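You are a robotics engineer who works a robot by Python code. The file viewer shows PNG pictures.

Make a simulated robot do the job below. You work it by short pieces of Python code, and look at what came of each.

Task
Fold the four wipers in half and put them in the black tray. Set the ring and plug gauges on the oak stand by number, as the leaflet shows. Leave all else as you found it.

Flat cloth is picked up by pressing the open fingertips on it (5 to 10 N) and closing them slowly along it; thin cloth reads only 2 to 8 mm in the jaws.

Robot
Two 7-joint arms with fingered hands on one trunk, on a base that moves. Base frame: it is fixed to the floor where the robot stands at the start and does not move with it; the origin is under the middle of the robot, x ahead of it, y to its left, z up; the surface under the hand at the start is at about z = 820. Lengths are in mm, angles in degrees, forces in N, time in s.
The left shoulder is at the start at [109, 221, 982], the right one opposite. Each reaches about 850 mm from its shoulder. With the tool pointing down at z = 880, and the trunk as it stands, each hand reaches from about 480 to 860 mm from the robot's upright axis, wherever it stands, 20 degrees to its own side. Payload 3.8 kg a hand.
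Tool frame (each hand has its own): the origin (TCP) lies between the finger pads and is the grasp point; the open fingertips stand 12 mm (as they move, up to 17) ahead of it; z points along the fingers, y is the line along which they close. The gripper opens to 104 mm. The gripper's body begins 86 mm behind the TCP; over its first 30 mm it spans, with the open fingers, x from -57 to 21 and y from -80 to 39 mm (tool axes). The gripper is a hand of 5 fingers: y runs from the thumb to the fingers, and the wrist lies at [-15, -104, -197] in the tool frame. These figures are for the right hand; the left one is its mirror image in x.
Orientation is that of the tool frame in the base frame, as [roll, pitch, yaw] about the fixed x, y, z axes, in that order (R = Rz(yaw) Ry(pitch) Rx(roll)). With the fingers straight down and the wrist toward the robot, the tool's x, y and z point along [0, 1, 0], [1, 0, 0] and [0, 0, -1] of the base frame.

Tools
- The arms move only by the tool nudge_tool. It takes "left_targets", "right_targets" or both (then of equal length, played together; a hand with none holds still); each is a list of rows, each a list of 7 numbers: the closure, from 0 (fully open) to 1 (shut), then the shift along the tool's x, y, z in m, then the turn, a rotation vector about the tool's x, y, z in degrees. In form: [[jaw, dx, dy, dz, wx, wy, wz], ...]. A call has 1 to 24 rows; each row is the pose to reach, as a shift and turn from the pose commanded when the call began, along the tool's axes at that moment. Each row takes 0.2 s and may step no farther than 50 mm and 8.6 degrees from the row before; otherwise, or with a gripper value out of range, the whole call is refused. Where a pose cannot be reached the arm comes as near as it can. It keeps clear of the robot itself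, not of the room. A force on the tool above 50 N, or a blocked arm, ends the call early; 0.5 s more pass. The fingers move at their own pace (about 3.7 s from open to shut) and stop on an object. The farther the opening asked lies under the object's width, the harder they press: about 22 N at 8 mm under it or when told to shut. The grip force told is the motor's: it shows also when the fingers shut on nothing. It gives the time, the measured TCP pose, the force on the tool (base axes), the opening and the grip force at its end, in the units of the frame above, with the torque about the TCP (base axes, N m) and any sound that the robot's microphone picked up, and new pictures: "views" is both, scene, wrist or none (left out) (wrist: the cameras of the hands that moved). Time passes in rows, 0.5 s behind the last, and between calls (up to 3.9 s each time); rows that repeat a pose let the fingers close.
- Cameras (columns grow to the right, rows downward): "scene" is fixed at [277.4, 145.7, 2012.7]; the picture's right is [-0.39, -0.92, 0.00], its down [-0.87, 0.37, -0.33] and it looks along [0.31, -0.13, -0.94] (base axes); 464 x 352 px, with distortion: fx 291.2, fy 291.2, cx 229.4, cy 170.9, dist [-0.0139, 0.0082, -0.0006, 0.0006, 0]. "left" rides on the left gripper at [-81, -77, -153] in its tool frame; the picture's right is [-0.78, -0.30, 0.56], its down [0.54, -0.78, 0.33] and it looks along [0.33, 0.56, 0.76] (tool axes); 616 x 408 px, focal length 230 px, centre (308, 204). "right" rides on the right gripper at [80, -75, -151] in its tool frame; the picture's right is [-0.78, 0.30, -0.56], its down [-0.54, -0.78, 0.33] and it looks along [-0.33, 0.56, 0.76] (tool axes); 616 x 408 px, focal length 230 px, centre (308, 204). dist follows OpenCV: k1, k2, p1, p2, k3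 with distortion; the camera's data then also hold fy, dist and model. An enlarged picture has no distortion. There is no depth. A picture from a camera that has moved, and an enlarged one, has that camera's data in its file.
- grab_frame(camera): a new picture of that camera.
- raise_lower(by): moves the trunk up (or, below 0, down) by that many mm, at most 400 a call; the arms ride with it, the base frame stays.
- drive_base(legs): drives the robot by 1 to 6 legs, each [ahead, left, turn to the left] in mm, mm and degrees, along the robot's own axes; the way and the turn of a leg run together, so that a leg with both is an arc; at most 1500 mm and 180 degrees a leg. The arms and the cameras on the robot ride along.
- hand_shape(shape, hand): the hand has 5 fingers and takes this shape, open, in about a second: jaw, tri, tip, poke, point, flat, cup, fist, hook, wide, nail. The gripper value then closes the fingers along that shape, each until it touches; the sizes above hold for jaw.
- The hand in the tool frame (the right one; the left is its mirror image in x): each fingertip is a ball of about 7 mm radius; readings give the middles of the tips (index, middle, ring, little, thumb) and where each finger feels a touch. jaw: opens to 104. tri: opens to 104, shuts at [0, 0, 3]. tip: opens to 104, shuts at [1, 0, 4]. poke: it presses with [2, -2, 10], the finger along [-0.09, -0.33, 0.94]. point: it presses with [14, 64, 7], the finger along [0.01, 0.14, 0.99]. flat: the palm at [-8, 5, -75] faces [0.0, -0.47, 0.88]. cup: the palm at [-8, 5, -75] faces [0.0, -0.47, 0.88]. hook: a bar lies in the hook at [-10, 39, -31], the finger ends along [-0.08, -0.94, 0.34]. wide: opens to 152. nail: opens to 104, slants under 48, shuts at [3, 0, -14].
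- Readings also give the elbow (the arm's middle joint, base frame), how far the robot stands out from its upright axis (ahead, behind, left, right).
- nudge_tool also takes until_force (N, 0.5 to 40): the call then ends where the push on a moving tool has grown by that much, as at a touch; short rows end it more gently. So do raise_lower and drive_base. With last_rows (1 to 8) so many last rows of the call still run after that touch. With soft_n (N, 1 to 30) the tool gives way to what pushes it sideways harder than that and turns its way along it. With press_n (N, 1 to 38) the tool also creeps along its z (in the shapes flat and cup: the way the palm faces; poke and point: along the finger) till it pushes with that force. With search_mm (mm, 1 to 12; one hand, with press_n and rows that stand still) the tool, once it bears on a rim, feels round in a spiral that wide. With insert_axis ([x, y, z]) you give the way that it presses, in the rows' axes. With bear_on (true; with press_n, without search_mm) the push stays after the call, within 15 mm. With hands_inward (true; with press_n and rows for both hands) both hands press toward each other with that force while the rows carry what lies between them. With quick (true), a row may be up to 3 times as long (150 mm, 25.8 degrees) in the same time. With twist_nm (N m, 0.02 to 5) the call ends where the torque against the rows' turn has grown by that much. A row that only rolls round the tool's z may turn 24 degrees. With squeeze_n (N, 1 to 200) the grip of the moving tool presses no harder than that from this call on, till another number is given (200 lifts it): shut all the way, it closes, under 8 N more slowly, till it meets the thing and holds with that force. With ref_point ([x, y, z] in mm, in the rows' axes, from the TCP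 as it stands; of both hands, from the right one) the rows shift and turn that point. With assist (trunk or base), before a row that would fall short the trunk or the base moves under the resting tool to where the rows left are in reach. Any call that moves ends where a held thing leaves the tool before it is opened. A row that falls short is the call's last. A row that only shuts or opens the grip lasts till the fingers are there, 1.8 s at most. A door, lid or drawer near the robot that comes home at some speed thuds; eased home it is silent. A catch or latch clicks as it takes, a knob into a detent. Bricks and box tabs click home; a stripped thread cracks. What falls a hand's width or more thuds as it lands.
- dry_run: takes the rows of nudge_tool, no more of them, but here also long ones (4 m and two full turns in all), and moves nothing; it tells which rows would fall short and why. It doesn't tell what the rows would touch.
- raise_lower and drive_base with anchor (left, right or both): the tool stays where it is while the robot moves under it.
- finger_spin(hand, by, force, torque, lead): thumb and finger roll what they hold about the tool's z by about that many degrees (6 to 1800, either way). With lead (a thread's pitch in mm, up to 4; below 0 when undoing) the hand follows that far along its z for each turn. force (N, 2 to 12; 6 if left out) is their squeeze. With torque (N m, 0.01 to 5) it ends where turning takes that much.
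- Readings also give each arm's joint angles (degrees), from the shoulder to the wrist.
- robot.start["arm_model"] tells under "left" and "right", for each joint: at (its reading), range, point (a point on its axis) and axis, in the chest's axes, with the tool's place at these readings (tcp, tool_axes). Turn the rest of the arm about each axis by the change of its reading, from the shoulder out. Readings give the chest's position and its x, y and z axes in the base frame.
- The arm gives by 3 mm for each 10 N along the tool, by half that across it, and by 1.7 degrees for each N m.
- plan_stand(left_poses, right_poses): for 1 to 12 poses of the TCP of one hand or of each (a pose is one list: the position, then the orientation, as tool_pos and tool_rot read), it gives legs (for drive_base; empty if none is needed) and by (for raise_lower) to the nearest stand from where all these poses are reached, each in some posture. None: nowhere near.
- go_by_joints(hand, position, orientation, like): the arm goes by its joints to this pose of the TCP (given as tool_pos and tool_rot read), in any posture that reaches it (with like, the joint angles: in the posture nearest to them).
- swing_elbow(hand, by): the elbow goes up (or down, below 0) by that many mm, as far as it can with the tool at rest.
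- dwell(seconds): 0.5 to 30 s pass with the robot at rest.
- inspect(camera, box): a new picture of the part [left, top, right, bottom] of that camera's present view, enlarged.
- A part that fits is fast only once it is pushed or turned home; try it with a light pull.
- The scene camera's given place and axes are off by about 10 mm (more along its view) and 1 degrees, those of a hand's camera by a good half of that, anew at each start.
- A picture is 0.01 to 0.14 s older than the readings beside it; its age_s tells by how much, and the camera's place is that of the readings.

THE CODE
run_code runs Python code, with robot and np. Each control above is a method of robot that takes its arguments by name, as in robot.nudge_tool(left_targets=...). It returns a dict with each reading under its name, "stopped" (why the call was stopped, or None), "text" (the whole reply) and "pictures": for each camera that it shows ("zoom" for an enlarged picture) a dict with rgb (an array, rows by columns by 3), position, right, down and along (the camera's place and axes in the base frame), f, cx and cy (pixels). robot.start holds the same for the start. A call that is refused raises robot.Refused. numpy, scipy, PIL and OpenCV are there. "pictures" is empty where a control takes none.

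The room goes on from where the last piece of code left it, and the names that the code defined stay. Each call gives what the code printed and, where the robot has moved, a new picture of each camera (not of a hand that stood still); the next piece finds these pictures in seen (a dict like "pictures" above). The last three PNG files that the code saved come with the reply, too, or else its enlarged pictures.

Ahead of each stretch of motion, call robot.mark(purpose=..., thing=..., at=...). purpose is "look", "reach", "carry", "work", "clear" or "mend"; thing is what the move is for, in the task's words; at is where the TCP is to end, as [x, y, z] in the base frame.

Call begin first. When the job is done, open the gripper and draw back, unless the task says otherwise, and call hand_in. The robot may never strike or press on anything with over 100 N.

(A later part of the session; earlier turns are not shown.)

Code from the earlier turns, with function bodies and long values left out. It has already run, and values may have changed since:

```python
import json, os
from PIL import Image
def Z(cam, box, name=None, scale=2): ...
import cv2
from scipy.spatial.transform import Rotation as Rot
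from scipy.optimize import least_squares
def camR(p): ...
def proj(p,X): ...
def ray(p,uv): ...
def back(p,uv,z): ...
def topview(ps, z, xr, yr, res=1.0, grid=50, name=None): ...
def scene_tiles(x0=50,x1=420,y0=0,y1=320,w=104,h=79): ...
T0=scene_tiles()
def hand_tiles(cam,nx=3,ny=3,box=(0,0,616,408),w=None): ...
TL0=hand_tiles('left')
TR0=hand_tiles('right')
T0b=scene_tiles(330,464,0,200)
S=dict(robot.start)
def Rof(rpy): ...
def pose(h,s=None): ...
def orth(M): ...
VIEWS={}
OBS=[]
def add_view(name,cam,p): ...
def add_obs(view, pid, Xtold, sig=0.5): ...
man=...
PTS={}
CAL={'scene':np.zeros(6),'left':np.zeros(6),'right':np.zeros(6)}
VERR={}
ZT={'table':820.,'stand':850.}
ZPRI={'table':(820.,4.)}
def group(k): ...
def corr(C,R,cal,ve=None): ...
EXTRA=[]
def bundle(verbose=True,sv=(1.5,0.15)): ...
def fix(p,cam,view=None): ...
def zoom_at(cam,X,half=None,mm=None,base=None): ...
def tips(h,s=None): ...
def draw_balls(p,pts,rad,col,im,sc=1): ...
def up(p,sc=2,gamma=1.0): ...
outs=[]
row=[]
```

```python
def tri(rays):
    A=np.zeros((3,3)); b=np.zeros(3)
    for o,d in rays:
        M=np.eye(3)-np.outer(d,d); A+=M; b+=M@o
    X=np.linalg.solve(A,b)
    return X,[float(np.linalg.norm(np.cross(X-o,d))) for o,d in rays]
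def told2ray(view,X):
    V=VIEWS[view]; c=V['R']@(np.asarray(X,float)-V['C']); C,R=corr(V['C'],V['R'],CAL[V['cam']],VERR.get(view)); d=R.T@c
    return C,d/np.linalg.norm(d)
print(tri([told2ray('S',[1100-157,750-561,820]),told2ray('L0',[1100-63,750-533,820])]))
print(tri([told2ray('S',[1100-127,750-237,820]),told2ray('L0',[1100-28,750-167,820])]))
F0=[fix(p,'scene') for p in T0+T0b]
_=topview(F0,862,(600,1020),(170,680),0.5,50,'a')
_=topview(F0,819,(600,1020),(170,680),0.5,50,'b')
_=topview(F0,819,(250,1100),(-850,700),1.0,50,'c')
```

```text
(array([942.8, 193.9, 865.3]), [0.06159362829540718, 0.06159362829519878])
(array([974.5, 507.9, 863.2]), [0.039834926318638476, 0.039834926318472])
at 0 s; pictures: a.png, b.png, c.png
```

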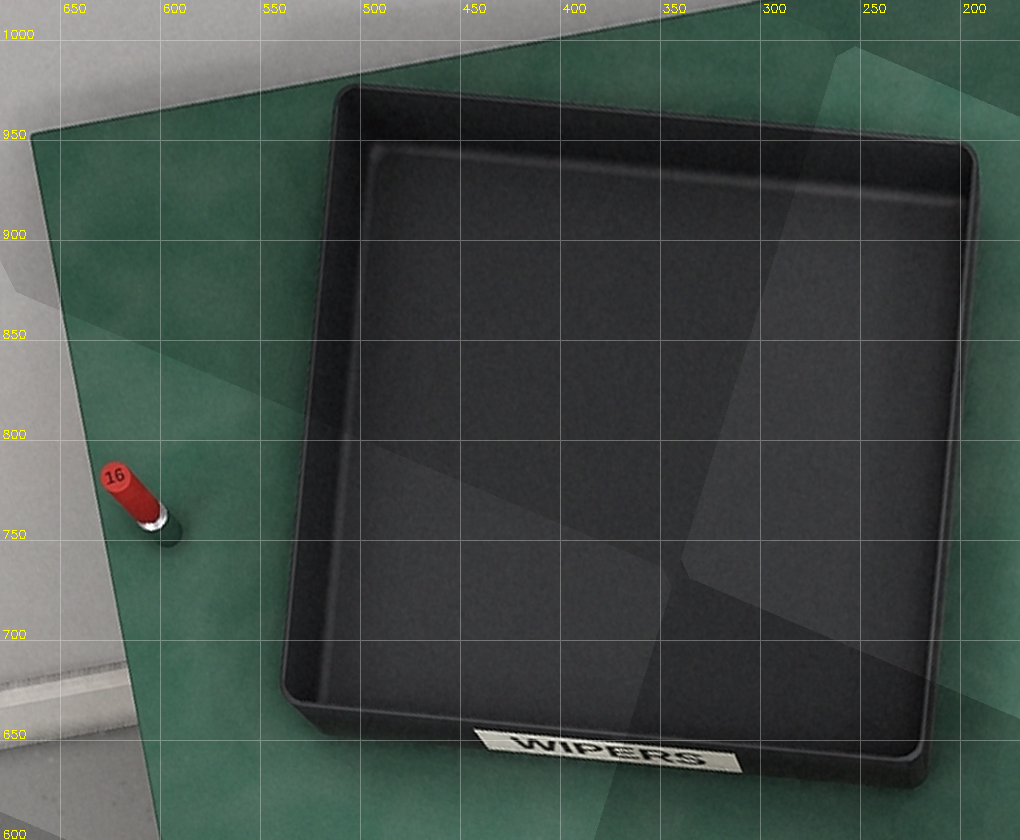

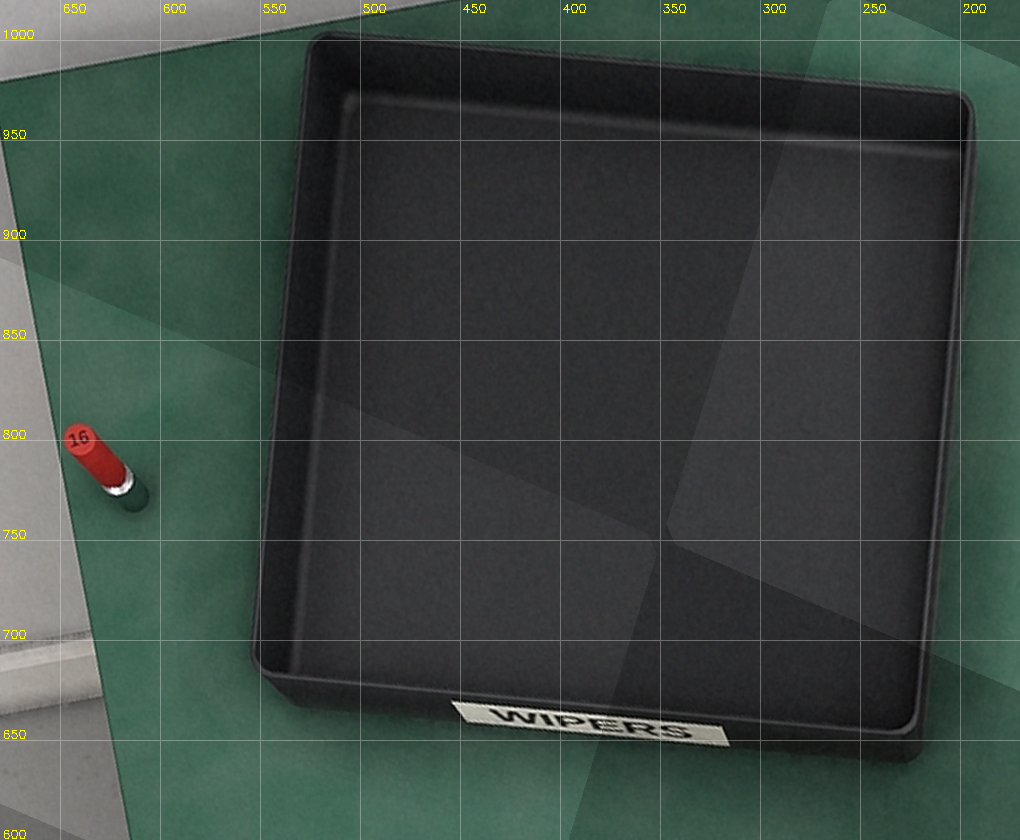

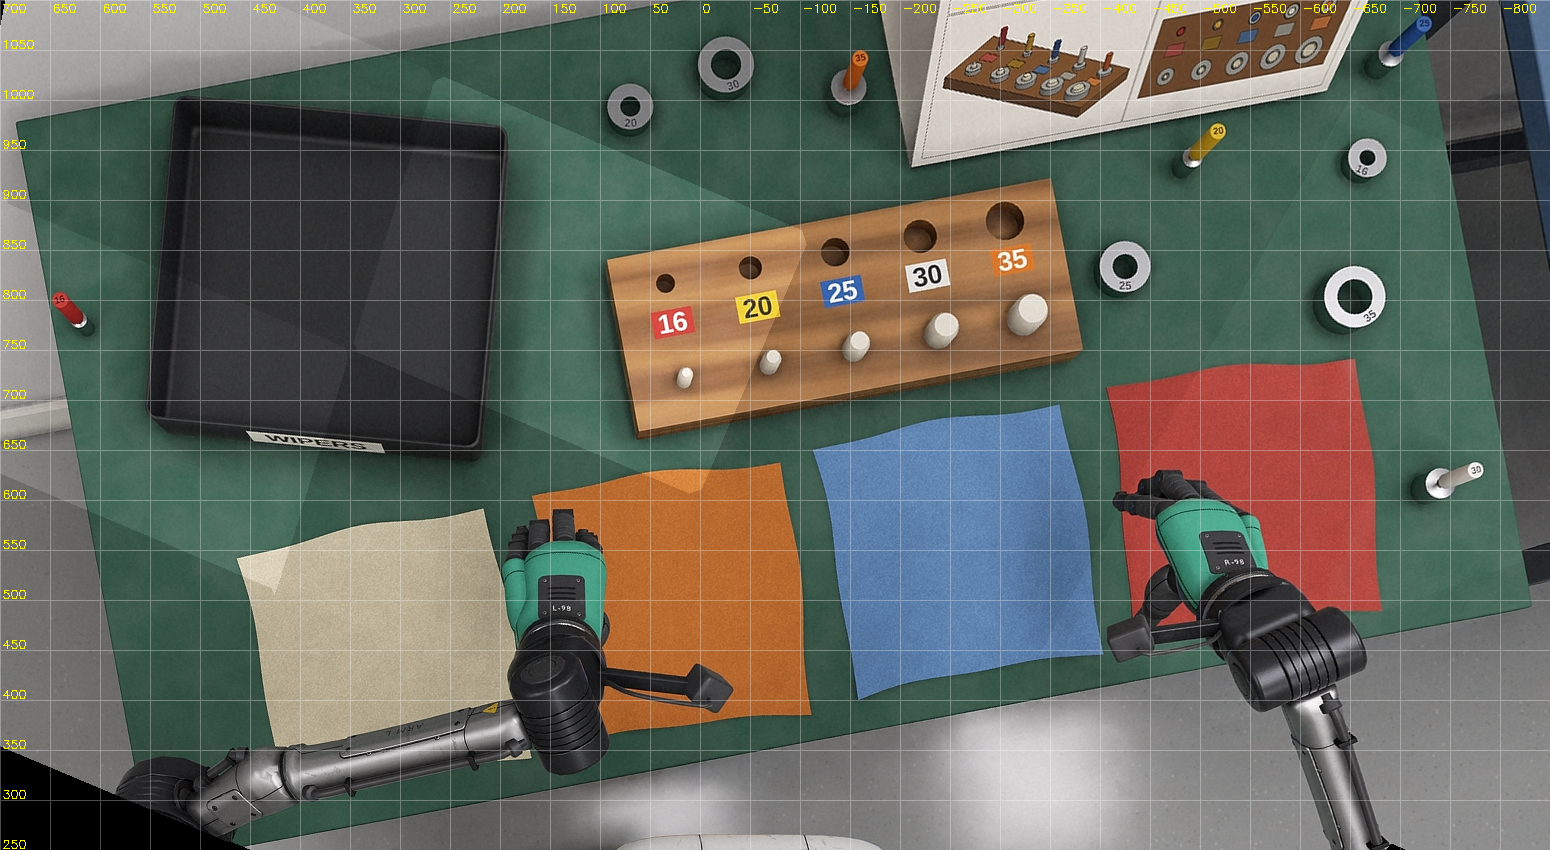

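```python
AM=robot.start['arm_model']
def rv(a,deg):
    a=np.asarray(a,float); a=a/np.linalg.norm(a); t=np.radians(deg)
    K=np.array([[0,-a[2],a[1]],[a[2],0,-a[0]],[-a[1],a[0],0]]); return np.eye(3)+np.sin(t)*K+(1-np.cos(t))*K@K
def chest(s=None):
    s=s or S; return np.array(s['chest position'],float),orth(np.array(s['chest axes'],float).T)
def fk(h,q,ch):
    m=AM[h]; R=np.eye(3); t=np.zeros(3); pts=[]
    for i in range(7):
        p=np.array(m['point'][i]); pts.append(R@p+t)
        Ri=rv(m['axis'][i],q[i]-m['at'][i]); t=R@(p-Ri@p)+t; R=R@Ri
    P=R@np.array(m['tcp'])+t; RR=R@orth(np.array(m['tool_axes']).T)
    return ch[0]+ch[1]@P, ch[1]@RR, ch[0]+np.array(pts)@ch[1].T
for h in ('left','right'):
    P,R,pts=fk(h,S[h+'_joint angles'],chest()); print(P,Rot.from_matrix(R).as_euler('xyz',degrees=True),pts[3],np.linalg.norm(pts[3]-pts[1]),np.linalg.norm(pts[5]-pts[3]))
def ik(h,P,R,q0,ch,w=0.02):
    rg=np.array(AM[h]['range']); q0=np.clip(q0,rg[:,0]+2.1,rg[:,1]-2.1)
    def f(q):
        p,r,_=fk(h,q,ch); return np.concatenate([p-P,np.degrees(Rot.from_matrix(r@R.T).as_rotvec())*3,w*(q-q0)])
    s=least_squares(f,q0,bounds=(rg[:,0]+2,rg[:,1]-2),max_nfev=60)
    return s.x,np.linalg.norm(s.fun[:3]),np.linalg.norm(s.fun[3:6])/3
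def chest_at(x,y,hd,dz=0):
    b=S['robot x, y, heading']; c,R=chest(); Rz=rv([0,0,1],hd-b[2])
    return np.array([x,y,0])+Rz@(c-[b[0],b[1],0])+[0,0,dz],Rz@R
RD=np.array([[0,1,0],[1,0,0],[0,0,-1.]]).T
def ori(yaw=0,pitch=0,roll=0):
    # yaw about z; pitch>0: fingers point forward; roll>0: fingers point to the left (wrist leans right)
    return rv([0,0,1],yaw)@rv([0,1,0],-pitch)@rv([1,0,0],roll)@RD
def rpy(R): return [float(a) for a in Rot.from_matrix(R).as_euler('xyz',degrees=True)]
def torow(h,j,P,R,s=None,ref=None):
    p0,R0=ref if ref is not None else pose(h,s)
    return [float(j)]+[float(a) for a in R0.T@(np.asarray(P)-p0)/1000]+[float(a) for a in np.degrees(Rot.from_matrix(R0.T@R).as_rotvec())]
for (X,Zz,pt) in [(480,826,0),(520,826,0),(560,826,0),(520,1000,0),(780,850,30),(850,930,20),(850,930,35),(880,930,35),(900,930,35),(900,930,45)]:
    for h,sg in (('left',1),('right',-1)):
        q,e1,e2=ik(h,np.array([X,sg*90,Zz]),ori(-sg*10,pt,-sg*5),S[h+'_joint angles'],chest())
        print(X,Zz,pt,h,q,round(e1,1),round(e2,1),fk(h,q,chest())[2][3])
for sep,yw,rl in [(180,0,0),(220,0,0),(240,0,0),(180,10,5),(180,20,0),(180,0,12),(200,10,5),(200,15,8)]:
    r=robot.dry_run(left_targets=[torow('left',0,[520,sep/2,900],ori(-yw,0,-rl))],right_targets=[torow('right',0,[520,-sep/2,900],ori(yw,0,rl))])
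    print(sep,yw,rl,r['text'])
```

```text
[ 458.2  124.3 1022.6] [179.9   0.1  90.5] [ 269.8  435.1 1102.6] 293.4888236373444 329.34337703983067
[ 490.9 -345.2  994.5] [-179.7   -0.4   90.2] [ 123.2 -504.3 1057. ] 293.4078555577293 329.24559132793365
480 826 0 left [124.7  58.1 -96.  136.2  65.7 -72.   75.1] 0.0 0.0 [ 283.4  453.8 1022.9]
480 826 0 right [-14.  135.2  43.1 136.2  74.9 -47.6  85. ] 0.0 0.0 [ 252.5 -412.6 1151.8]
520 826 0 left [123.7  55.1 -96.2 128.   66.3 -69.3  70.5] 0.0 0.0 [ 296.1  443.8 1022.3]
520 826 0 right [-17.3 138.4  43.  128.1  77.3 -44.5  80.1] 0.0 0.0 [ 268.3 -399.6 1151.8]
560 826 0 left [122.6  51.5 -96.2 119.5  67.4 -66.8  65.8] 0.0 0.0 [ 310.   431.5 1021.7]
560 826 0 right [-20.3 142.2  42.8 119.5  81.2 -41.3  74.5] 0.0 0.0 [ 284.5 -384.1 1151.4]
520 1000 0 left [138.2  49.1 -82.7 114.1  89.6 -84.1  59.4] 0.0 0.0 [ 296.3  422.9 1084.2]
520 1000 0 right [  2.5 141.7  47.  114.2 115.8 -54.7  52.3] 0.0 0.0 [ 203.3 -385.  1206.3]
780 850 30 left [111.5  37.7 -93.7  85.5  35.3 -37.9  68.2] 0.0 0.0 [358.1 376.7 984. ]
780 850 30 right [-54.5 145.   66.4  85.5  35.6 -31.7  83.1] 0.0 0.0 [ 358.2 -366.3 1036.4]
850 930 20 left [120.   16.8 -90.4  44.8  78.  -42.9  25.4] 0.0 0.0 [ 393.3  277.6 1029.2]
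850 930 20 right [-63.  145.   90.   72.1  60.8 -33.5  44.7] 40.3 10.6 [ 363.6 -364.2 1010.5]
850 930 35 left [117.9  27.1 -94.2  63.9  49.2 -29.8  54.5] 0.0 0.0 [ 380.6  327.9 1014.7]
850 930 35 right [-64.  145.   86.9  74.1  39.  -26.8  63.4] 24.7 4.8 [ 364.2 -364.2 1004.7]
880 930 35 left [117.9  19.9 -95.9  49.8  60.3 -25.   43.6] 0.0 0.0 [ 391.8  292.8 1015.3]
880 930 35 right [-64.  145.   85.2  71.4  36.2 -21.7  66.6] 45.9 7.4 [ 364.3 -364.3 1003.8]
900 930 35 left [116.5  13.2 -94.1  36.7  72.3 -22.8  28.9] 0.0 0.0 [ 398.8  259.1 1009.9]
900 930 35 right [-64.  145.   84.3  69.9  33.7 -19.1  69.3] 61.4 8.7 [ 364.3 -364.3 1003.3]
900 930 45 left [110.5  19.1 -87.2  47.7  32.8 -17.6  59.6] 0.0 0.0 [394.7 289.  983.4]
900 930 45 right [-64.  145.   81.2  70.7   7.2 -17.7  94.9] 56.5 5.2 [ 364.3 -364.5 1001.7]
180 0 0 every row is in reach
left fingertips at the last pose, as now bent (base frame): [[578.0, 84.0, 897.0], [579.0, 101.0, 896.0], [580.0, 118.0, 900.0], [577.0, 133.0, 919.0], [461.0, 90.0, 898.0]]
right fingertips at the last pose, as now bent (base frame): [[578.0, -84.0, 897.0], [579.0, -101.0, 896.0], [579.0, -118.0, 900.0], [577.0, -133.0, 919.0], [461.0, -90.0, 898.0]]
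220 0 0 every row is in reach
left fingertips at the last pose, as now bent (base frame): [[578.0, 104.0, 897.0], [579.0, 121.0, 896.0], [580.0, 138.0, 900.0], [577.0, 153.0, 919.0], [461.0, 110.0, 898.0]]
right fingertips at the last pose, as now bent (base frame): [[578.0, -104.0, 897.0], [579.0, -121.0, 896.0], [579.0, -138.0, 900.0], [577.0, -153.0, 919.0], [461.0, -110.0, 898.0]]
240 0 0 every row is in reach
left fingertips at the last pose, as now bent (base frame): [[578.0, 114.0, 897.0], [579.0, 131.0, 896.0], [580.0, 148.0, 900.0], [577.0, 163.0, 919.0], [461.0, 120.0, 898.0]]
right fingertips at the last pose, as now bent (base frame): [[578.0, -114.0, 897.0], [579.0, -131.0, 896.0], [579.0, -148.0, 900.0], [577.0, -163.0, 919.0], [461.0, -120.0, 898.0]]
180 10 5 every row is in reach
left fingertips at the last pose, as now bent (base frame): [[576.0, 74.0, 898.0], [580.0, 90.0, 896.0], [584.0, 107.0, 898.0], [584.0, 124.0, 916.0], [462.0, 100.0, 898.0]]
right fingertips at the last pose, as now bent (base frame): [[576.0, -74.0, 898.0], [580.0, -90.0, 895.0], [583.0, -107.0, 898.0], [583.0, -124.0, 916.0], [461.0, -100.0, 898.0]]
180 20 0 every row is in reach
left fingertips at the last pose, as now bent (base frame): [[572.0, 65.0, 898.0], [579.0, 80.0, 896.0], [586.0, 96.0, 900.0], [588.0, 111.0, 919.0], [464.0, 110.0, 898.0]]
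right fingertips at the last pose, as now bent (base frame): [[572.0, -64.0, 897.0], [579.0, -80.0, 896.0], [585.0, -96.0, 900.0], [588.0, -111.0, 919.0], [464.0, -110.0, 898.0]]
180 0 12 every row is in reach
left fingertips at the last pose, as now bent (base frame): [[578.0, 83.0, 899.0], [579.0, 100.0, 894.0], [580.0, 117.0, 895.0], [577.0, 136.0, 910.0], [461.0, 90.0, 899.0]]
right fingertips at the last pose, as now bent (base frame): [[578.0, -83.0, 899.0], [579.0, -100.0, 894.0], [579.0, -117.0, 895.0], [577.0, -136.0, 910.0], [461.0, -90.0, 898.0]]
200 10 5 every row is in reach
left fingertips at the last pose, as now bent (base frame): [[576.0, 84.0, 898.0], [580.0, 100.0, 896.0], [584.0, 117.0, 898.0], [584.0, 134.0, 916.0], [462.0, 110.0, 898.0]]
right fingertips at the last pose, as now bent (base frame): [[576.0, -84.0, 898.0], [580.0, -100.0, 895.0], [583.0, -117.0, 898.0], [583.0, -134.0, 916.0], [461.0, -110.0, 898.0]]
200 15 8 every row is in reach
left fingertips at the last pose, as now bent (base frame): [[574.0, 79.0, 898.0], [579.0, 95.0, 895.0], [585.0, 111.0, 897.0], [587.0, 129.0, 913.0], [463.0, 115.0, 898.0]]
right fingertips at the last pose, as now bent (base frame): [[574.0, -79.0, 898.0], [579.0, -95.0, 895.0], [584.0, -111.0, 896.0], [586.0, -129.0, 913.0], [463.0, -115.0, 898.0]]
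at 0 s; pictures: scene
```

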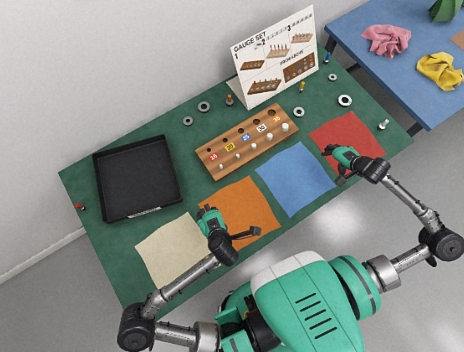

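```python
rows=[torow('right',0,[500,-90,900],ori(10,0,5)),torow('right',0,[500,-90,830],ori(10,0,5)),torow('right',0,[500,-90,1020],ori(10,0,5)),torow('right',0,[860,-90,1000],ori(10,30,5)),torow('right',0,[880,-90,930],ori(10,35,5)),torow('right',0,[760,-90,850],ori(10,35,5))]
print(robot.dry_run(right_targets=rows)['text'])
rows=[torow('left',0,[500,90,900],ori(-10,0,-5)),torow('left',0,[460,90,830],ori(-10,0,-5)),torow('left',0,[460,90,1020],ori(-10,0,-5)),torow('left',0,[860,90,1000],ori(-10,30,-5)),torow('left',0,[900,90,930],ori(-10,35,-5)),torow('left',0,[760,90,850],ori(-10,35,-5))]
print(robot.dry_run(left_targets=rows)['text'])
r=robot.plan_stand(left_poses=[[930,445,930]+rpy(ori(-15,30,-5)),[800,455,850]+rpy(ori(-15,30,-5))],right_poses=[[912,265,930]+rpy(ori(5,30,5)),[785,277,850]+rpy(ori(5,30,5))]); print(r['text'])
r=robot.plan_stand(left_poses=[[1030,445,840]+rpy(ori(0,0,0))]); print(r['text'])
zs=[fix(Z('scene',[190,220,330,352]),'scene'),fix(Z('scene',[280,200,420,352]),'scene')]
_=topview(zs,790,(-100,450),(-350,350),0.6,50,'a')
zc=zoom_at('scene',[382,42,1174],mm=60); _=topview(fix(zc,'scene'),1174,(320,450),(-20,160),0.25,10,'b')
```

```text
right hand would fall short: row 4, 5, 6 (row 4: joint 2 at its end (1 is at the shoulder); short by 100.0 mm and 9.0 degrees; another posture of the arm reaches the last pose; with assist the robot looks for a place from which the rows are in reach)
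right fingertips at the last pose, as now bent (base frame): [[807.0, -75.0, 882.0], [812.0, -91.0, 880.0], [813.0, -109.0, 882.0], [805.0, -127.0, 895.0], [713.0, -98.0, 815.0]]
every row is in reach
left fingertips at the last pose, as now bent (base frame): [[807.0, 75.0, 882.0], [812.0, 91.0, 880.0], [814.0, 108.0, 883.0], [805.0, 127.0, 896.0], [713.0, 98.0, 815.0]]
legs: [[225.0, 75.0, 0.0], [0.0, 0.0, 15.0]]
by: 100.0
legs: [[525.0, 750.0, 0.0], [0.0, 0.0, -30.0]]
by: 100.0
at 0 s; pictures: scene, a.png, b.png
```

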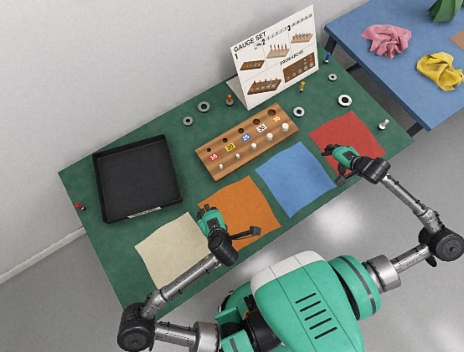

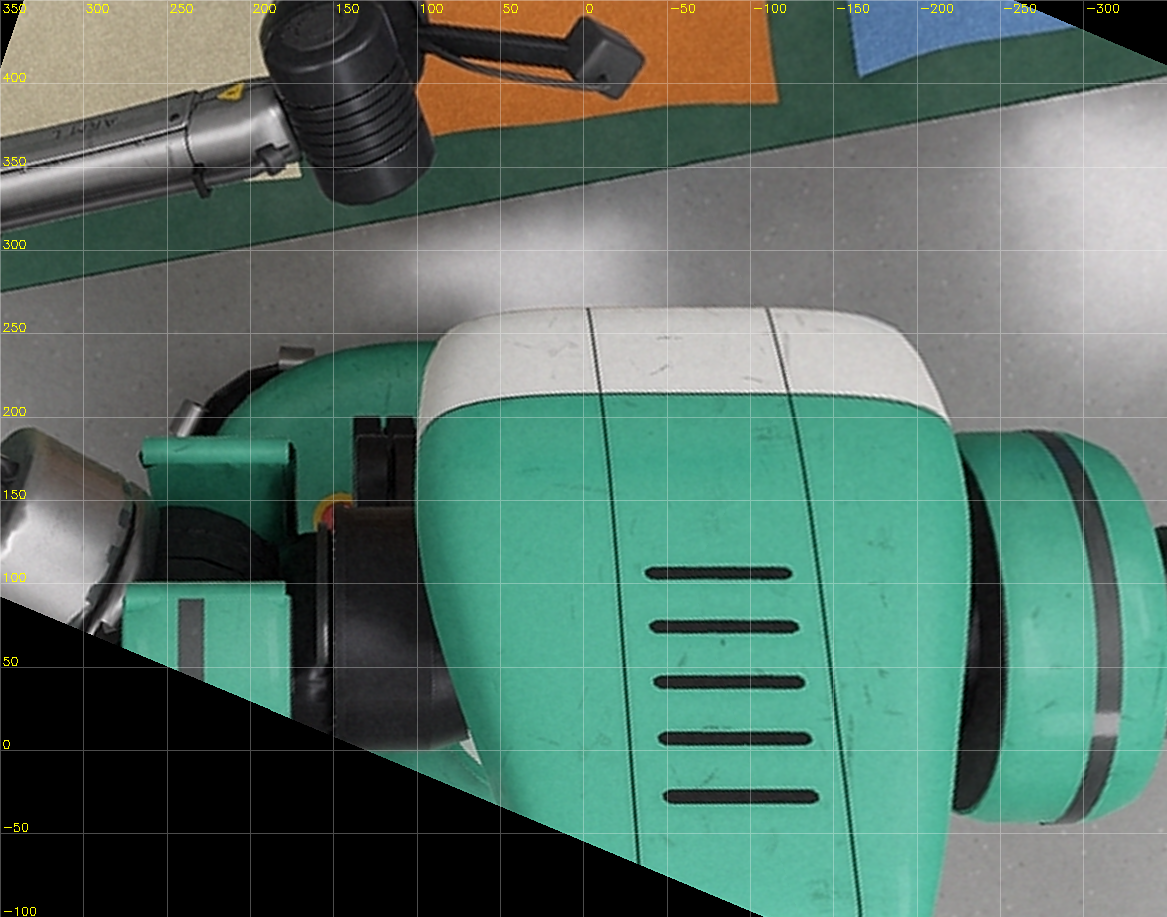

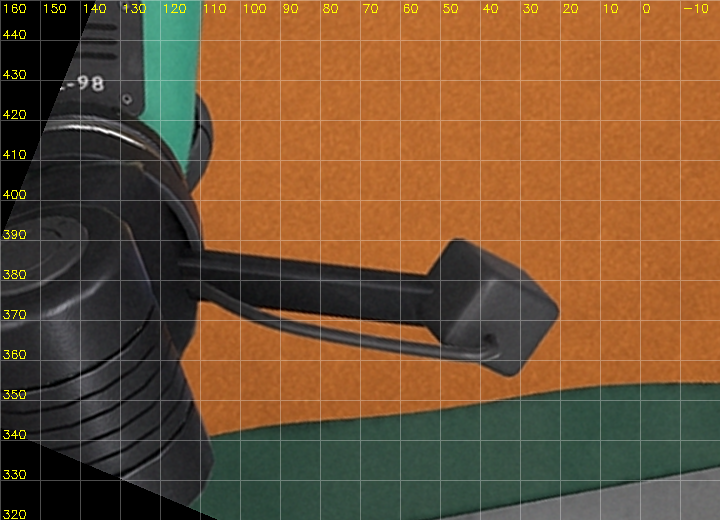

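```python
HS=('left','right')
def upd(r,show=True,hs=HS):
    for k,v in r.items():
        if k not in('pictures','text'): S[k]=v
    for k in list(S):
        if 'touch' in k and k not in r: del S[k]
    if show:
        print('t',r.get('time_s'),'stopped:',r.get('stopped'),'base',S['robot x, y, heading'],'chest z',S['chest position'][2])
        for h in hs:
            print(' ',h,S[h+'_tool_pos'],S[h+'_tool_rot'],'F',S[h+'_contact_force'],'w',S[h+'_width'],'g',S[h+'_grasp_force'],'q',[round(a) for a in S[h+'_joint angles']])
        known=set(robot.start)|{'stopped'}
        for k in r:
            if k not in known: print('  ',k,r[k])
        first=r['text'].split('time_s')[0].strip()
        if first: print('  >>',first)
    return r
def slerp(R0,R1,t):
    return R0@Rot.from_rotvec(t*Rot.from_matrix(R0.T@R1).as_rotvec()).as_matrix()
def ang(R0,R1): return np.degrees(np.linalg.norm(Rot.from_matrix(R0.T@R1).as_rotvec()))
JAW={'left':0.0,'right':0.0}
def path(wps,step=40,astep=7,blend=30,nmin=2,ease=True):
    # wps: {hand:[(jaw,P,R),...]} equal lengths, from the present pose; corners rounded; returns {hand:[(jaw,P,R)]}
    hs=list(wps); W={h:[(JAW[h],)+pose(h)]+[(j,np.asarray(P,float),R) for j,P,R in wps[h]] for h in hs}
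    n=len(W[hs[0]]); L=[max(max(np.linalg.norm(W[h][i+1][1]-W[h][i][1]),ang(W[h][i][2],W[h][i+1][2])*step/astep,1e-3) for h in hs) for i in range(n-1)]
    s=np.concatenate([[0],np.cumsum(L)])
    def at(h,u):
        u=np.clip(u,0,s[-1]); i=min(np.searchsorted(s,u,'right')-1,n-2); t=(u-s[i])/L[i]; a,b=W[h][i],W[h][i+1]
        return a[0]+t*(b[0]-a[0]),a[1]+t*(b[1]-a[1]),slerp(a[2],b[2],t)
    N=max(nmin,int(np.ceil(s[-1]/step))+(2 if ease else 0))
    wgt=np.ones(N)
    if ease and N>=4: wgt[0]=wgt[-1]=0.35; wgt[1]=wgt[-2]=0.75
    if ease and N==3: wgt[0]=wgt[-1]=0.55
    us=np.cumsum(wgt)/wgt.sum()*s[-1]; out={h:[] for h in hs}
    for u in us:
        b=min(blend,u,s[-1]-u)
        for h in hs:
            j,P,R=at(h,u)
            if b>1e-6: P=np.mean([at(h,u+d)[1] for d in np.linspace(-b,b,9)],0)
            out[h].append((j,P,R))
    return out
def play(tr,dry=False,show=True,**kw):
    n=len(next(iter(tr.values())))
    for a in range(0,n,24):
        args={h+'_targets':[torow(h,*w) for w in tr[h][a:a+24]] for h in tr}
        if dry:
            t=robot.dry_run(**args)['text']; print([l for l in t.split('\n') if 'fingertips' not in l]); continue
        r=upd(robot.nudge_tool(**args,**kw),show,list(tr))
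        for h in tr: JAW[h]=tr[h][a:a+24][-1][0]
        if r['stopped']: break
    return None if dry else r
def fl(a): return [float(x) for x in a]
# outline of a flat wiper from the top view
WC={'orange':np.array([[604.5,167.8],[636.7,-80.3],[385.4,-110.9],[353,137.5]]),
    'cream':np.array([[541.8,462.6],[591,216.3],[342.1,169.5],[293,416]]),
    'blue':np.array([[649.2,-113.8],[694.7,-359.3],[446,-402.3],[400.4,-157.6]]),
    'red':np.array([[712.8,-406.8],[741.3,-654.4],[489.7,-681.3],[461,-434]])}
def wframe(c):
    m=c.mean(0); v=(c[0]+c[3]-c[1]-c[2]); a=(c[0]+c[1]-c[2]-c[3])
    y1=np.degrees(np.arctan2(-v[0],v[1])); y2=np.degrees(np.arctan2(a[1],a[0]))
    return m,y1,y2
for k in WC: print(k,wframe(WC[k]))
SEP=184; ROLL=7
def pair(c,z,yaw,pitch=0,j=0.46,sep=None,roll=None):
    sep=SEP if sep is None else sep; roll=ROLL if roll is None else roll
    v=rv([0,0,1],yaw)@[0,1,0]; C=np.array([c[0],c[1],z],float)
    return {'left':(j,C+v*sep/2,ori(yaw,pitch,-roll)),'right':(j,C-v*sep/2,ori(yaw,pitch,roll))}
def pairs(lst): return {h:[p[h] for p in lst] for h in HS}
m,yw,_=wframe(WC['orange']); pp=pair(m+[3,0],930,yw)
ql,_,_=ik('left',pp['left'][1],pp['left'][2],S['left_joint angles'],chest())
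qr,e1,e2=ik('right',pp['right'][1],pp['right'][2],ql,chest()); print(ql,qr,e1,e2,fk('right',qr,chest())[2][3])
q0=np.array(S['right_joint angles'])
for t in np.linspace(0,1,9):
    P,R,pts=fk('right',q0+t*(qr-q0),chest()); print(P,np.array(rpy(R)),pts[3])
```

```text
orange (array([494.9,  28.5]), np.float64(7.413153523511165), np.float64(6.906122363201317))
cream (array([442. , 316.1]), np.float64(11.28086308051596), np.float64(10.628690930466417))
blue (array([ 547.6, -258.2]), np.float64(10.52788610265205), np.float64(9.896909766130277))
red (array([ 601.2, -544.1]), np.float64(6.592930117792281), np.float64(6.13398931600415))
[136.4  57.3 -87.9 130.9  80.5 -87.2  83.8] [133.2  48.9 -87.4 122.8  81.  -78.7  71.8] 0.001722432687287555 0.0010197898199305383 [ 306.4 -421.5 1065.7]
[ 490.9 -345.2  994.5] [-179.7   -0.4   90.2] [ 123.2 -504.3 1057. ]
[ 494.6 -345.8  975.4] [-179.6   -8.4   85.9] [ 123.7 -511.3 1022.3]
[ 504.1 -324.8  958.7] [-178.7  -15.5   84.3] [ 138.6 -512.8  991.6]
[ 515.5 -285.9  948.1] [-177.6  -20.8   85. ] [ 165.2 -508.8  970.1]
[ 524.2 -234.8  944.2] [-176.8  -23.7   87.4] [ 199.3 -499.5  961.4]
[ 526.5 -179.   944.2] [-176.6  -23.7   90.8] [ 235.6 -485.4  967.7]
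[ 522.1 -126.6  943.6] [-177.   -20.7   94.3] [ 268.7 -467.1  988.6]
[514.6 -85.7 938.9] [-178.   -15.    96.8] [ 293.6 -445.5 1022.5]
[509.8 -62.7 930. ] [180.   -7.   97.4] [ 306.4 -421.5 1065.7]
at 0 s; pictures: none, as the robot has not moved
```

```python
robot.mark(purpose='reach',thing='orange wiper',at=fl([*pp['right'][1][:2],835]))
r=upd(robot.go_by_joints(hand='right',position=fl(pp['right'][1]),orientation=rpy(pp['right'][2]),like=fl(qr)))
print(r['text'])
```

```text
t 3.4 stopped: None base [1.1, 1.2, 0.1] chest z 994.6
  left [458.7, 124.1, 1021.7] [180.0, 0.0, 90.5] F [0.0, 0.0, 0.2] w 103.7 g 0.1 q [146, 52, -81, 123, 94, -98, 71]
  right [510.7, -62.5, 929.2] [-179.9, -7.1, 97.3] F [-0.2, -0.1, 0.1] w 103.7 g 0.0 q [130, 49, -84, 123, 80, -81, 72]
time_s: 3.4
left_tool_pos: [458.7, 124.1, 1021.7]
left_tool_rot: [180.0, 0.0, 90.5]
left_contact_force: [0.0, 0.0, 0.2]
left_moment: [0.0, 0.02, 0.0]
left_width: 103.7
left_grasp_force: 0.1
left_shape: jaw
left_fingertips: [[-6.6, 57.4, 2.5], [10.8, 59.0, 4.6], [27.2, 59.6, 0.3], [41.8, 57.1, -19.2], [0.5, -60.2, 1.8]]
left_joint angles: [146.4, 52.4, -80.9, 122.6, 93.7, -97.5, 70.7]
left_elbow: [269.9, 435.0, 1101.9]
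right_tool_pos: [510.7, -62.5, 929.2]
right_tool_rot: [-179.9, -7.1, 97.3]
right_contact_force: [-0.2, -0.1, 0.1]
right_moment: [0.02, -0.02, 0.0]
right_width: 103.7
right_grasp_force: 0.0
right_shape: jaw
right_fingertips: [[6.2, 58.0, 3.6], [-11.4, 58.5, 4.5], [-29.2, 59.6, -0.6], [-43.0, 56.2, -18.9], [0.3, -59.5, 1.8]]
right_joint angles: [130.2, 48.6, -84.0, 122.7, 80.0, -80.7, 71.6]
right_elbow: [311.1, -421.0, 1056.0]
trunk travel left (down, up): [-85.0, 372.0]
robot x, y, heading: [1.1, 1.2, 0.1]
stands out: [590.0, 320.0, 500.0, 480.0]
chest position: [72.7, 0.1, 994.6]
chest axes: [[0.9357, 0.0, -0.3528], [0.0, 1.0, -0.0001], [0.3528, 0.0001, 0.9357]]
at 3 s; pictures: scene, right
```

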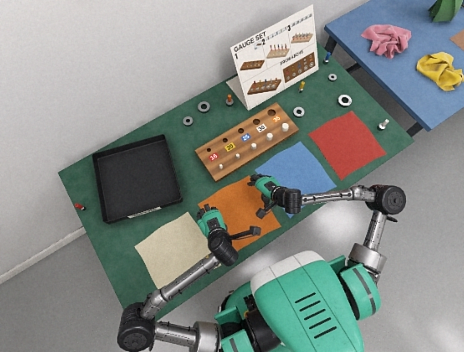

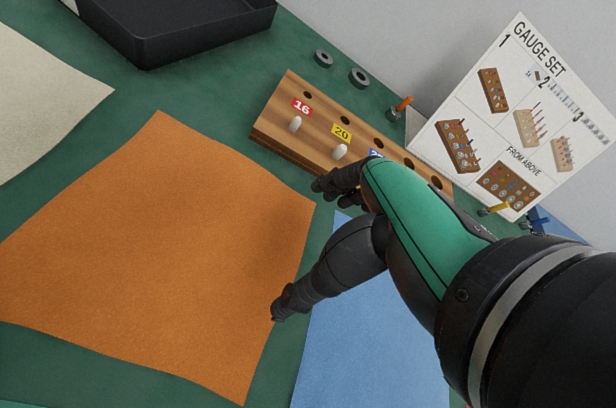

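```python
from scipy import ndimage as ndi
def patch(p,X,half,res=0.2):
    n=int(round(half/res)); g=np.arange(n,-n-1,-1)*res
    Y,Xx=np.meshgrid(X[1]+g,X[0]+g); P=np.stack([Xx,Y,np.full_like(Y,X[2])],-1)
    uv=proj(p,P).astype(np.float32)
    return cv2.remap(np.ascontiguousarray(p['rgb']),uv[...,0],uv[...,1],cv2.INTER_CUBIC)
def sample(p,P,chan=None):
    uv=proj(p,P); g=p['rgb'].astype(np.float32); g=g.mean(2) if chan is None else g@np.array(chan,np.float32)
    g=cv2.GaussianBlur(g,(0,0),0.7)
    return ndi.map_coordinates(g,[uv[...,1],uv[...,0]],order=1,mode='nearest')
def circfit(p,X,r,pol,search=4,chan=None,fixr=False,arc=None,tol=0.35):
    # pol=+1: brighter outside; -1: brighter inside; 0: either
    X=np.array(X,float); th=np.linspace(0,2*np.pi,90,endpoint=False)
    if arc is not None: th=np.radians(np.linspace(arc[0],arc[1],70))
    D=np.stack([np.cos(th),np.sin(th),0*th],-1)
    def grad(Pin,Pout):
        g=sample(p,Pout,chan)-sample(p,Pin,chan); return g*pol if pol else np.abs(g)
    gg=np.arange(-search,search+.01,0.4); O=np.stack(np.meshgrid(gg,gg,[0.]),-1).reshape(-1,3)
    best=None
    for rr in ([r] if fixr else r+np.arange(-1.2,1.3,0.4)):
        g=grad(X+O[:,None]+D*(rr-.6),X+O[:,None]+D*(rr+.6)); sc=np.sqrt(np.clip(g,0,None)).mean(1); i=sc.argmax()
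        if best is None or sc[i]>best[0]: best=(sc[i],X+O[i],rr)
    _,c,rr=best
    for it in range(2):
        ds=np.arange(-1.2,1.21,0.05); R_=(rr+ds)[None,:,None]
        g=grad(c+D[:,None]*(R_-.3),c+D[:,None]*(R_+.3)); i=g.argmax(1); st=g.max(1)
        ok=(st>0.3*np.percentile(st,70))&(i>0)&(i<len(ds)-1); E=c+D*(rr+ds[i])[:,None]; E=E[ok]
        if len(E)<8: return c,rr,0.,9.
        s=least_squares(lambda x:np.hypot(E[:,0]-x[0],E[:,1]-x[1])-(r if fixr else x[2]),[c[0],c[1],rr],loss='cauchy',f_scale=0.15)
        c=np.array([s.x[0],s.x[1],X[2]]); rr=r if fixr else s.x[2]
    inl=np.abs(s.fun)<tol
    return c,rr,inl.sum()/len(th),float(np.sqrt(np.mean(s.fun[inl]**2))) if inl.any() else 9.
def obs_from(view,q,pid,X,sig):
    # q: corrected picture; X a point on the ray
    c=camR(q)@(np.asarray(X,float)-q['position'])
    OBS[:]=[o for o in OBS if not(o[0]==view and o[1]==pid)]
    OBS.append((view,pid,c[:2]/c[2],sig/np.linalg.norm(c))); PTS.setdefault(pid,np.array(X,float))
def sheet(ims,name,cols=6,size=200):
    ims=[cv2.resize(i,(size,size),interpolation=cv2.INTER_AREA) for i in ims]
    while len(ims)%cols: ims.append(np.zeros_like(ims[0]))
    Image.fromarray(np.vstack([np.hstack(ims[i:i+cols]) for i in range(0,len(ims),cols)])).save(name+'.png')
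def showc(q,c,r,txt='',half=None):
    half=half or r+7; res=half/150; im=patch(q,c,half,res).copy(); n=im.shape[0]//2
    for t in np.linspace(0,2*np.pi,24,endpoint=False): cv2.circle(im,(int(round(n+r/res*np.cos(t))),int(round(n+r/res*np.sin(t)))),2,(255,0,255),-1)
    cv2.putText(im,txt,(3,22),0,0.8,(255,255,0),2); return im
NUM=[16,20,25,30,35]
# best scene picture of each feature
base_s=robot.grab_frame(camera='scene')['pictures']['scene']
SZ={}; ims=[]
def sz(key,X):
    if key not in SZ: SZ[key]=zoom_at('scene',X,mm=40,base=base_s)
    return fix(SZ[key],'scene')
RAD={}
for n in NUM:
    k='h%d'%n; q=sz(k,PTS[k]); c,r_,fr,rms=circfit(q,PTS[k],n/2+1,+1); print(k,c,round(r_,2),round(fr,2),round(rms,2)); ims.append(showc(q,c,r_,k)); obs_from('S',q,k,c,0.2); RAD[k]=r_
ring0={16:(942,-667,7),20:(994,70,8),25:(833,-425,10),30:(1036,-26,11),35:(803,-655,13)}
Cs=fix(base_s,'scene')['position']
def lift(x,y,z0,z): return Cs+(np.array([x,y,z0])-Cs)*(z-Cs[2])/(z0-Cs[2])
OD={16:38,20:45,25:50,30:55,35:60}
for n in NUM:
    k='r%d'%n; X=lift(*ring0[n][:2],819,830); q=sz(k,X)
    c,r_,fr,rms=circfit(q,X,OD[n]/2,-1); c2,r2,fr2,rms2=circfit(q,X,n/2,+1); print(k,c,round(r_,2),round(fr,2),c2,round(r2,2),round(fr2,2)); ims.append(showc(q,c,r_,k)); obs_from('S',q,k,(c+c2)/2,0.2); RAD[k]=r_; PTS[k]=(c+c2)/2
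plug0={16:(800,641),20:(969,-518),25:(1077,-724),30:(630,-776),35:(1042,-160)}
for n in NUM:
    k='p%dt'%n; X=lift(*plug0[n],819,882); q=sz(k,X); ims.append(patch(q,X,25,0.2)); print(k,X)
peg0={16:(726,15),20:(743,-74),25:(759,-159),30:(775,-246),35:(790,-331)}
for n in NUM:
    k='g%d'%n; X=lift(*peg0[n],819,866); q=sz(k,X); ims.append(patch(q,X,25,0.2)); print(k,X)
sheet(ims,'a',5,250)
```

```text
h16 [805.9  37.2 843.7] 9.24 1.0 0.14
h20 [821.2 -45.8 843.7] 11.27 0.98 0.13
h25 [ 836.2 -129.   843.7] 13.79 0.98 0.13
h30 [ 851.7 -212.2  843.7] 16.31 0.99 0.13
h35 [ 866.9 -295.3  843.7] 18.77 0.93 0.14
r16 [ 936.5 -659.4  830. ] 19.03 1.0 [ 936.5 -659.5  830. ] 7.76 0.94
r20 [987.   71.1 830. ] 22.62 1.0 [987.1  71.1 830. ] 9.92 0.99
r25 [ 828.6 -419.3  830. ] 25.14 0.97 [ 828.7 -419.3  830. ] 12.31 0.98
r30 [1028.8  -23.9  830. ] 27.67 0.94 [1028.8  -23.9  830. ] 14.97 0.98
r35 [ 798.7 -647.   830. ] 30.26 0.96 [ 798.7 -647.1  830. ] 17.37 0.96
p16t [772.5 614.7 882. ]
p20t [ 932.5 -482.8  882. ]
p25t [1034.8 -677.9  882. ]
p30t [ 611.5 -727.1  882. ]
p35t [1001.7 -143.8  882. ]
g16 [708.4  20.1 866. ]
g20 [724.8 -65.3 866. ]
g25 [ 740.1 -147.   866. ]
g30 [ 755.5 -230.5  866. ]
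g35 [ 769.9 -312.1  866. ]
at 3 s; pictures: a.png
```

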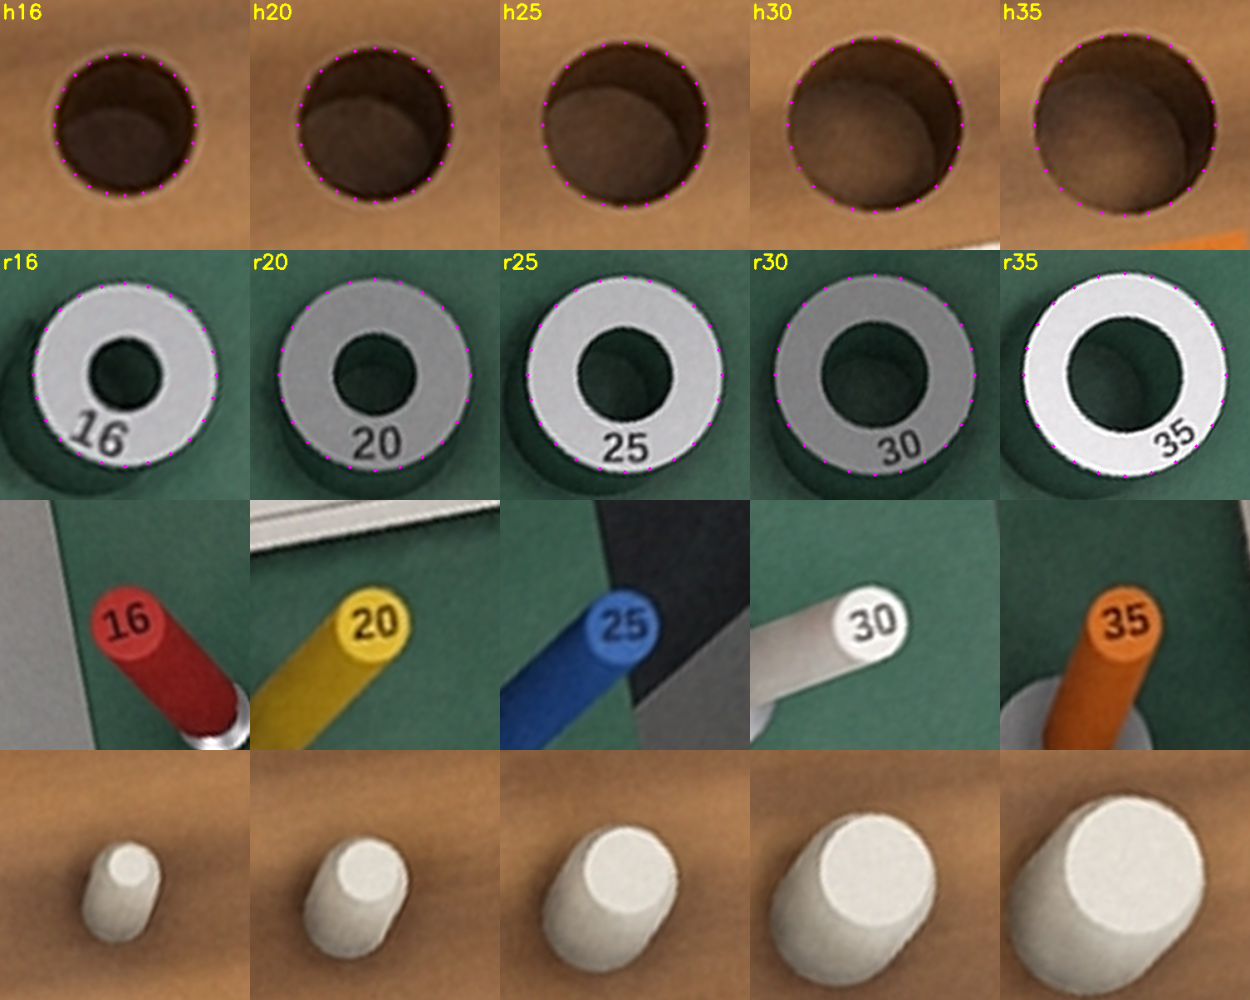

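```python
PCH={16:(1,0,0),20:(.5,.5,0),25:(0,0,1),30:(.33,.33,.33),35:(1,0,0)}
FE={}
for n in NUM:
    FE['h%d'%n]=dict(r=RAD['h%d'%n],pol=+1,chan=None)
    FE['r%d'%n]=dict(r=RAD['r%d'%n],pol=-1,chan=None)
ims=[]
for n,r0 in zip(NUM,(4.5,6.3,8.8,11.3,13.8)):
    k='g%d'%n; X=lift(*peg0[n],819,866)+[1.5,-1,0]; q=sz(k,X); c,r_,fr,rms=circfit(q,X,r0,-1,2,chan=(0,0,1)); print(k,c,round(r_,2),round(fr,2)); ims.append(showc(q,c,r_,k)); obs_from('S',q,k,c,0.3); PTS[k]=c; FE[k]=dict(r=r_,pol=-1,chan=(0,0,1))
for n in NUM:
    k='p%dt'%n; X=lift(*plug0[n],819,882); q=sz(k,X); c,r_,fr,rms=circfit(q,X,7.5,-1,2,chan=PCH[n]); print(k,c,round(r_,2),round(fr,2)); ims.append(showc(q,c,r_,k)); obs_from('S',q,k,c,0.3); PTS[k]=c; FE[k]=dict(r=7.5,pol=-1,chan=PCH[n])
MOVED=set()
def hand_feats(view,cam,pics=None,keys=None,search=4,minfr=0.55,name='b',add=True):
    base=None
    if pics is None:
        base=robot.grab_frame(camera=cam)['pictures'][cam]; add_view(view,cam,base)
    ims=[]; res={}
    for k in keys or FE:
        if k in MOVED: continue
        X=PTS[k]; F=FE[k]
        if pics is None:
            uv=proj(fix(base,cam,view),X)
            if not(8<uv[0]<608 and 8<uv[1]<400): continue
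            q=fix(zoom_at(cam,X,mm=F['r']+10,base=base),cam,view)
        else:
            best=None
            for p in pics:
                q_=fix(p,cam,view); uv=proj(q_,X); h_,w_=p['rgb'].shape[:2]; mg=min(uv[0],w_-uv[0],uv[1],h_-uv[1])
                if best is None or mg>best[0]: best=(mg,q_)
            if best[0]<15: continue
            q=best[1]
        c,r_,fr,rms=circfit(q,X,F['r'],F['pol'],search,F['chan'],tol=0.45)
        d=X-q['position']; sig=0.15+0.0003*np.linalg.norm(d)
        good=fr>=minfr and abs(r_-F['r'])<0.9
        ims.append(showc(q,c,r_,k+('' if good else ' X')))
        if good:
            res[k]=c-X
            if add: obs_from(view,q,k,c,sig)
    print(view,{k:tuple(np.round(v[:2],1).tolist()) for k,v in res.items()})
    return ims
ims+=hand_feats('L0','left',TL0,search=7)+hand_feats('R0','right',TR0,search=7)+hand_feats('R1','right',search=9)
sheet(ims,'a',10,150)
```

```text
g16 [710.5  18.9 866. ] 4.3 0.77
g20 [725.6 -64.4 866. ] 6.44 0.62
g25 [ 740.9 -147.7  866. ] 8.84 0.66
g30 [ 756.3 -230.7  866. ] 11.21 0.66
g35 [ 771.8 -313.7  866. ] 13.65 0.64
p16t [772.7 614.1 882. ] 7.36 0.99
p20t [ 932.5 -482.4  882. ] 7.31 0.97
p25t [1034.2 -677.3  882. ] 7.3 0.9
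p30t [ 611.8 -726.2  882. ] 7.33 0.84
p35t [1001.9 -143.7  882. ] 7.35 0.93
L0 {'h16': (-0.2, 0.5), 'h20': (0.2, 0.3), 'r20': (-3.1, -0.6), 'h25': (0.1, 0.2), 'r30': (0.3, -0.3), 'g16': (1.5, 0.5), 'g20': (1.6, 0.2), 'g25': (1.8, -0.3)}
R0 {'h20': (0.5, 0.6), 'h25': (0.0, 0.3), 'r25': (-0.6, -0.2), 'h30': (-0.1, 0.3), 'h35': (-0.6, 0.4), 'g20': (1.4, 1.7), 'g25': (1.3, 1.3), 'g30': (1.1, 0.7), 'g35': (0.8, 0.4), 'p20t': (-1.0, -0.3)}
R1 {'h16': (-0.8, -1.8), 'h20': (0.1, -1.9), 'r20': (-2.5, -2.5), 'h25': (0.5, -2.2), 'h30': (1.0, -2.7), 'r30': (2.9, -1.9), 'h35': (1.4, -3.2), 'g16': (0.4, -1.6), 'g20': (1.1, -2.1), 'p20t': (3.7, -5.2), 'p35t': (0.4, -2.0)}
at 3 s; pictures: a.png
```

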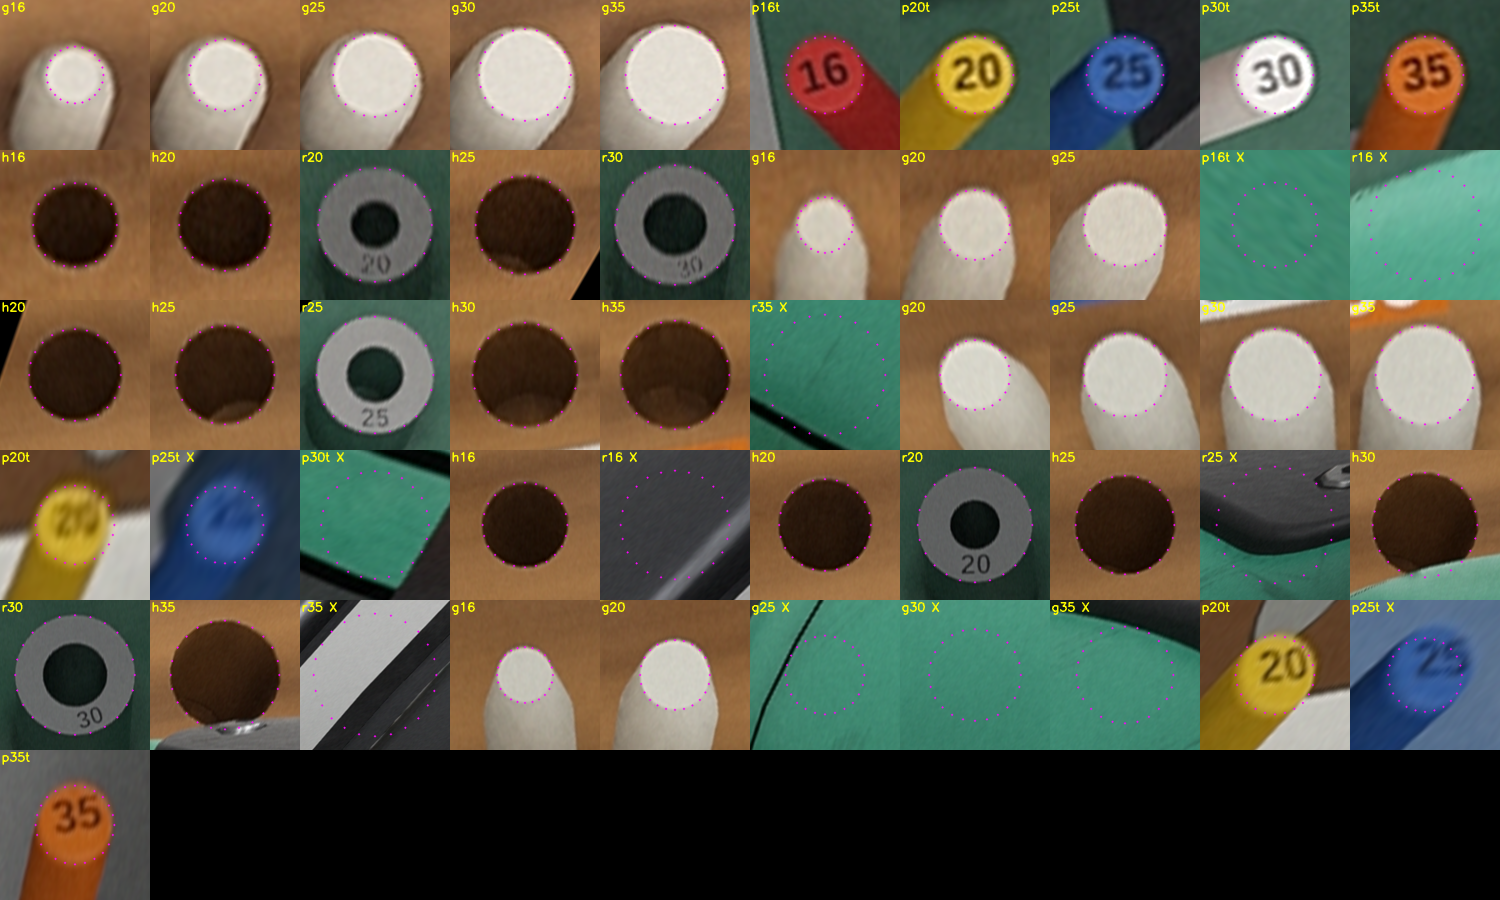

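```python
_g=group
def group(k):
    if k[0]=='g': return 'peg'
    if k[0]=='p' and k.endswith('t'): return 'plug'
    return _g(k)
ZT['peg']=867.; ZT['plug']=882.
bundle()
for k in FE: print(k,PTS[k],end='; ')
TR1=hand_tiles('right',2,2)
TL1=hand_tiles('left',2,2)
a=topview([fix(p,'right','R1') for p in TR1],820.5,(300,700),(-180,230),0.6,50,'a')
b=topview([fix(p,'left','L0') for p in TL1],820.5,(300,700),(-180,230),0.6,50,'b')
Image.fromarray(np.hstack([np.array(Image.open('a.png')),np.array(Image.open('b.png'))])).save('a.png'); os.remove('b.png')
```

```text
scene [-3.09 -0.7  12.86  0.77 -0.53  0.16]
left [ 2.69 -0.11  7.25 -0.09 -0.1  -0.2 ]
right [  1.34  -0.8  -14.66  -0.17   0.28  -0.32]
  L0 [ 0.07 -0.19 -0.42  0.   -0.    0.02]
  R0 [-0.61 -0.37  0.42 -0.16 -0.01  0.06]
  R1 [ 0.44  0.49  0.13  0.1   0.04 -0.06]
{'table': np.float64(819.9), 'stand': np.float64(844.7), 'peg': np.float64(868.3), 'plug': np.float64(882.1)} cost 13.2 n 77
h16 [804.6  36.7 844.7]; r16 [ 919.8 -638.2  860. ]; h20 [820.  -46.1 844.7]; r20 [985.9  70.3 829.4]; h25 [ 835.1 -129.   844.7]; r25 [ 828.4 -418.7  830.4]; h30 [ 850.6 -211.8  844.7]; r30 [1025.9  -23.9  832.2]; h35 [ 865.9 -294.6  844.7]; r35 [ 785.8 -626.1  860. ]; g16 [709.1  18.7 868.3]; g20 [724.3 -64.1 868.3]; g25 [ 739.7 -147.   868.3]; g30 [ 755.  -229.7  868.3]; g35 [ 770.5 -312.4  868.3]; p16t [770.9 610.7 882.1]; p20t [ 932.2 -481.7  882.1]; p25t [1034.  -676.4  882.1]; p30t [ 612.6 -725.3  882.1]; p35t [1000.5 -143.5  882.1];
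at 3 s; pictures: a.png
```

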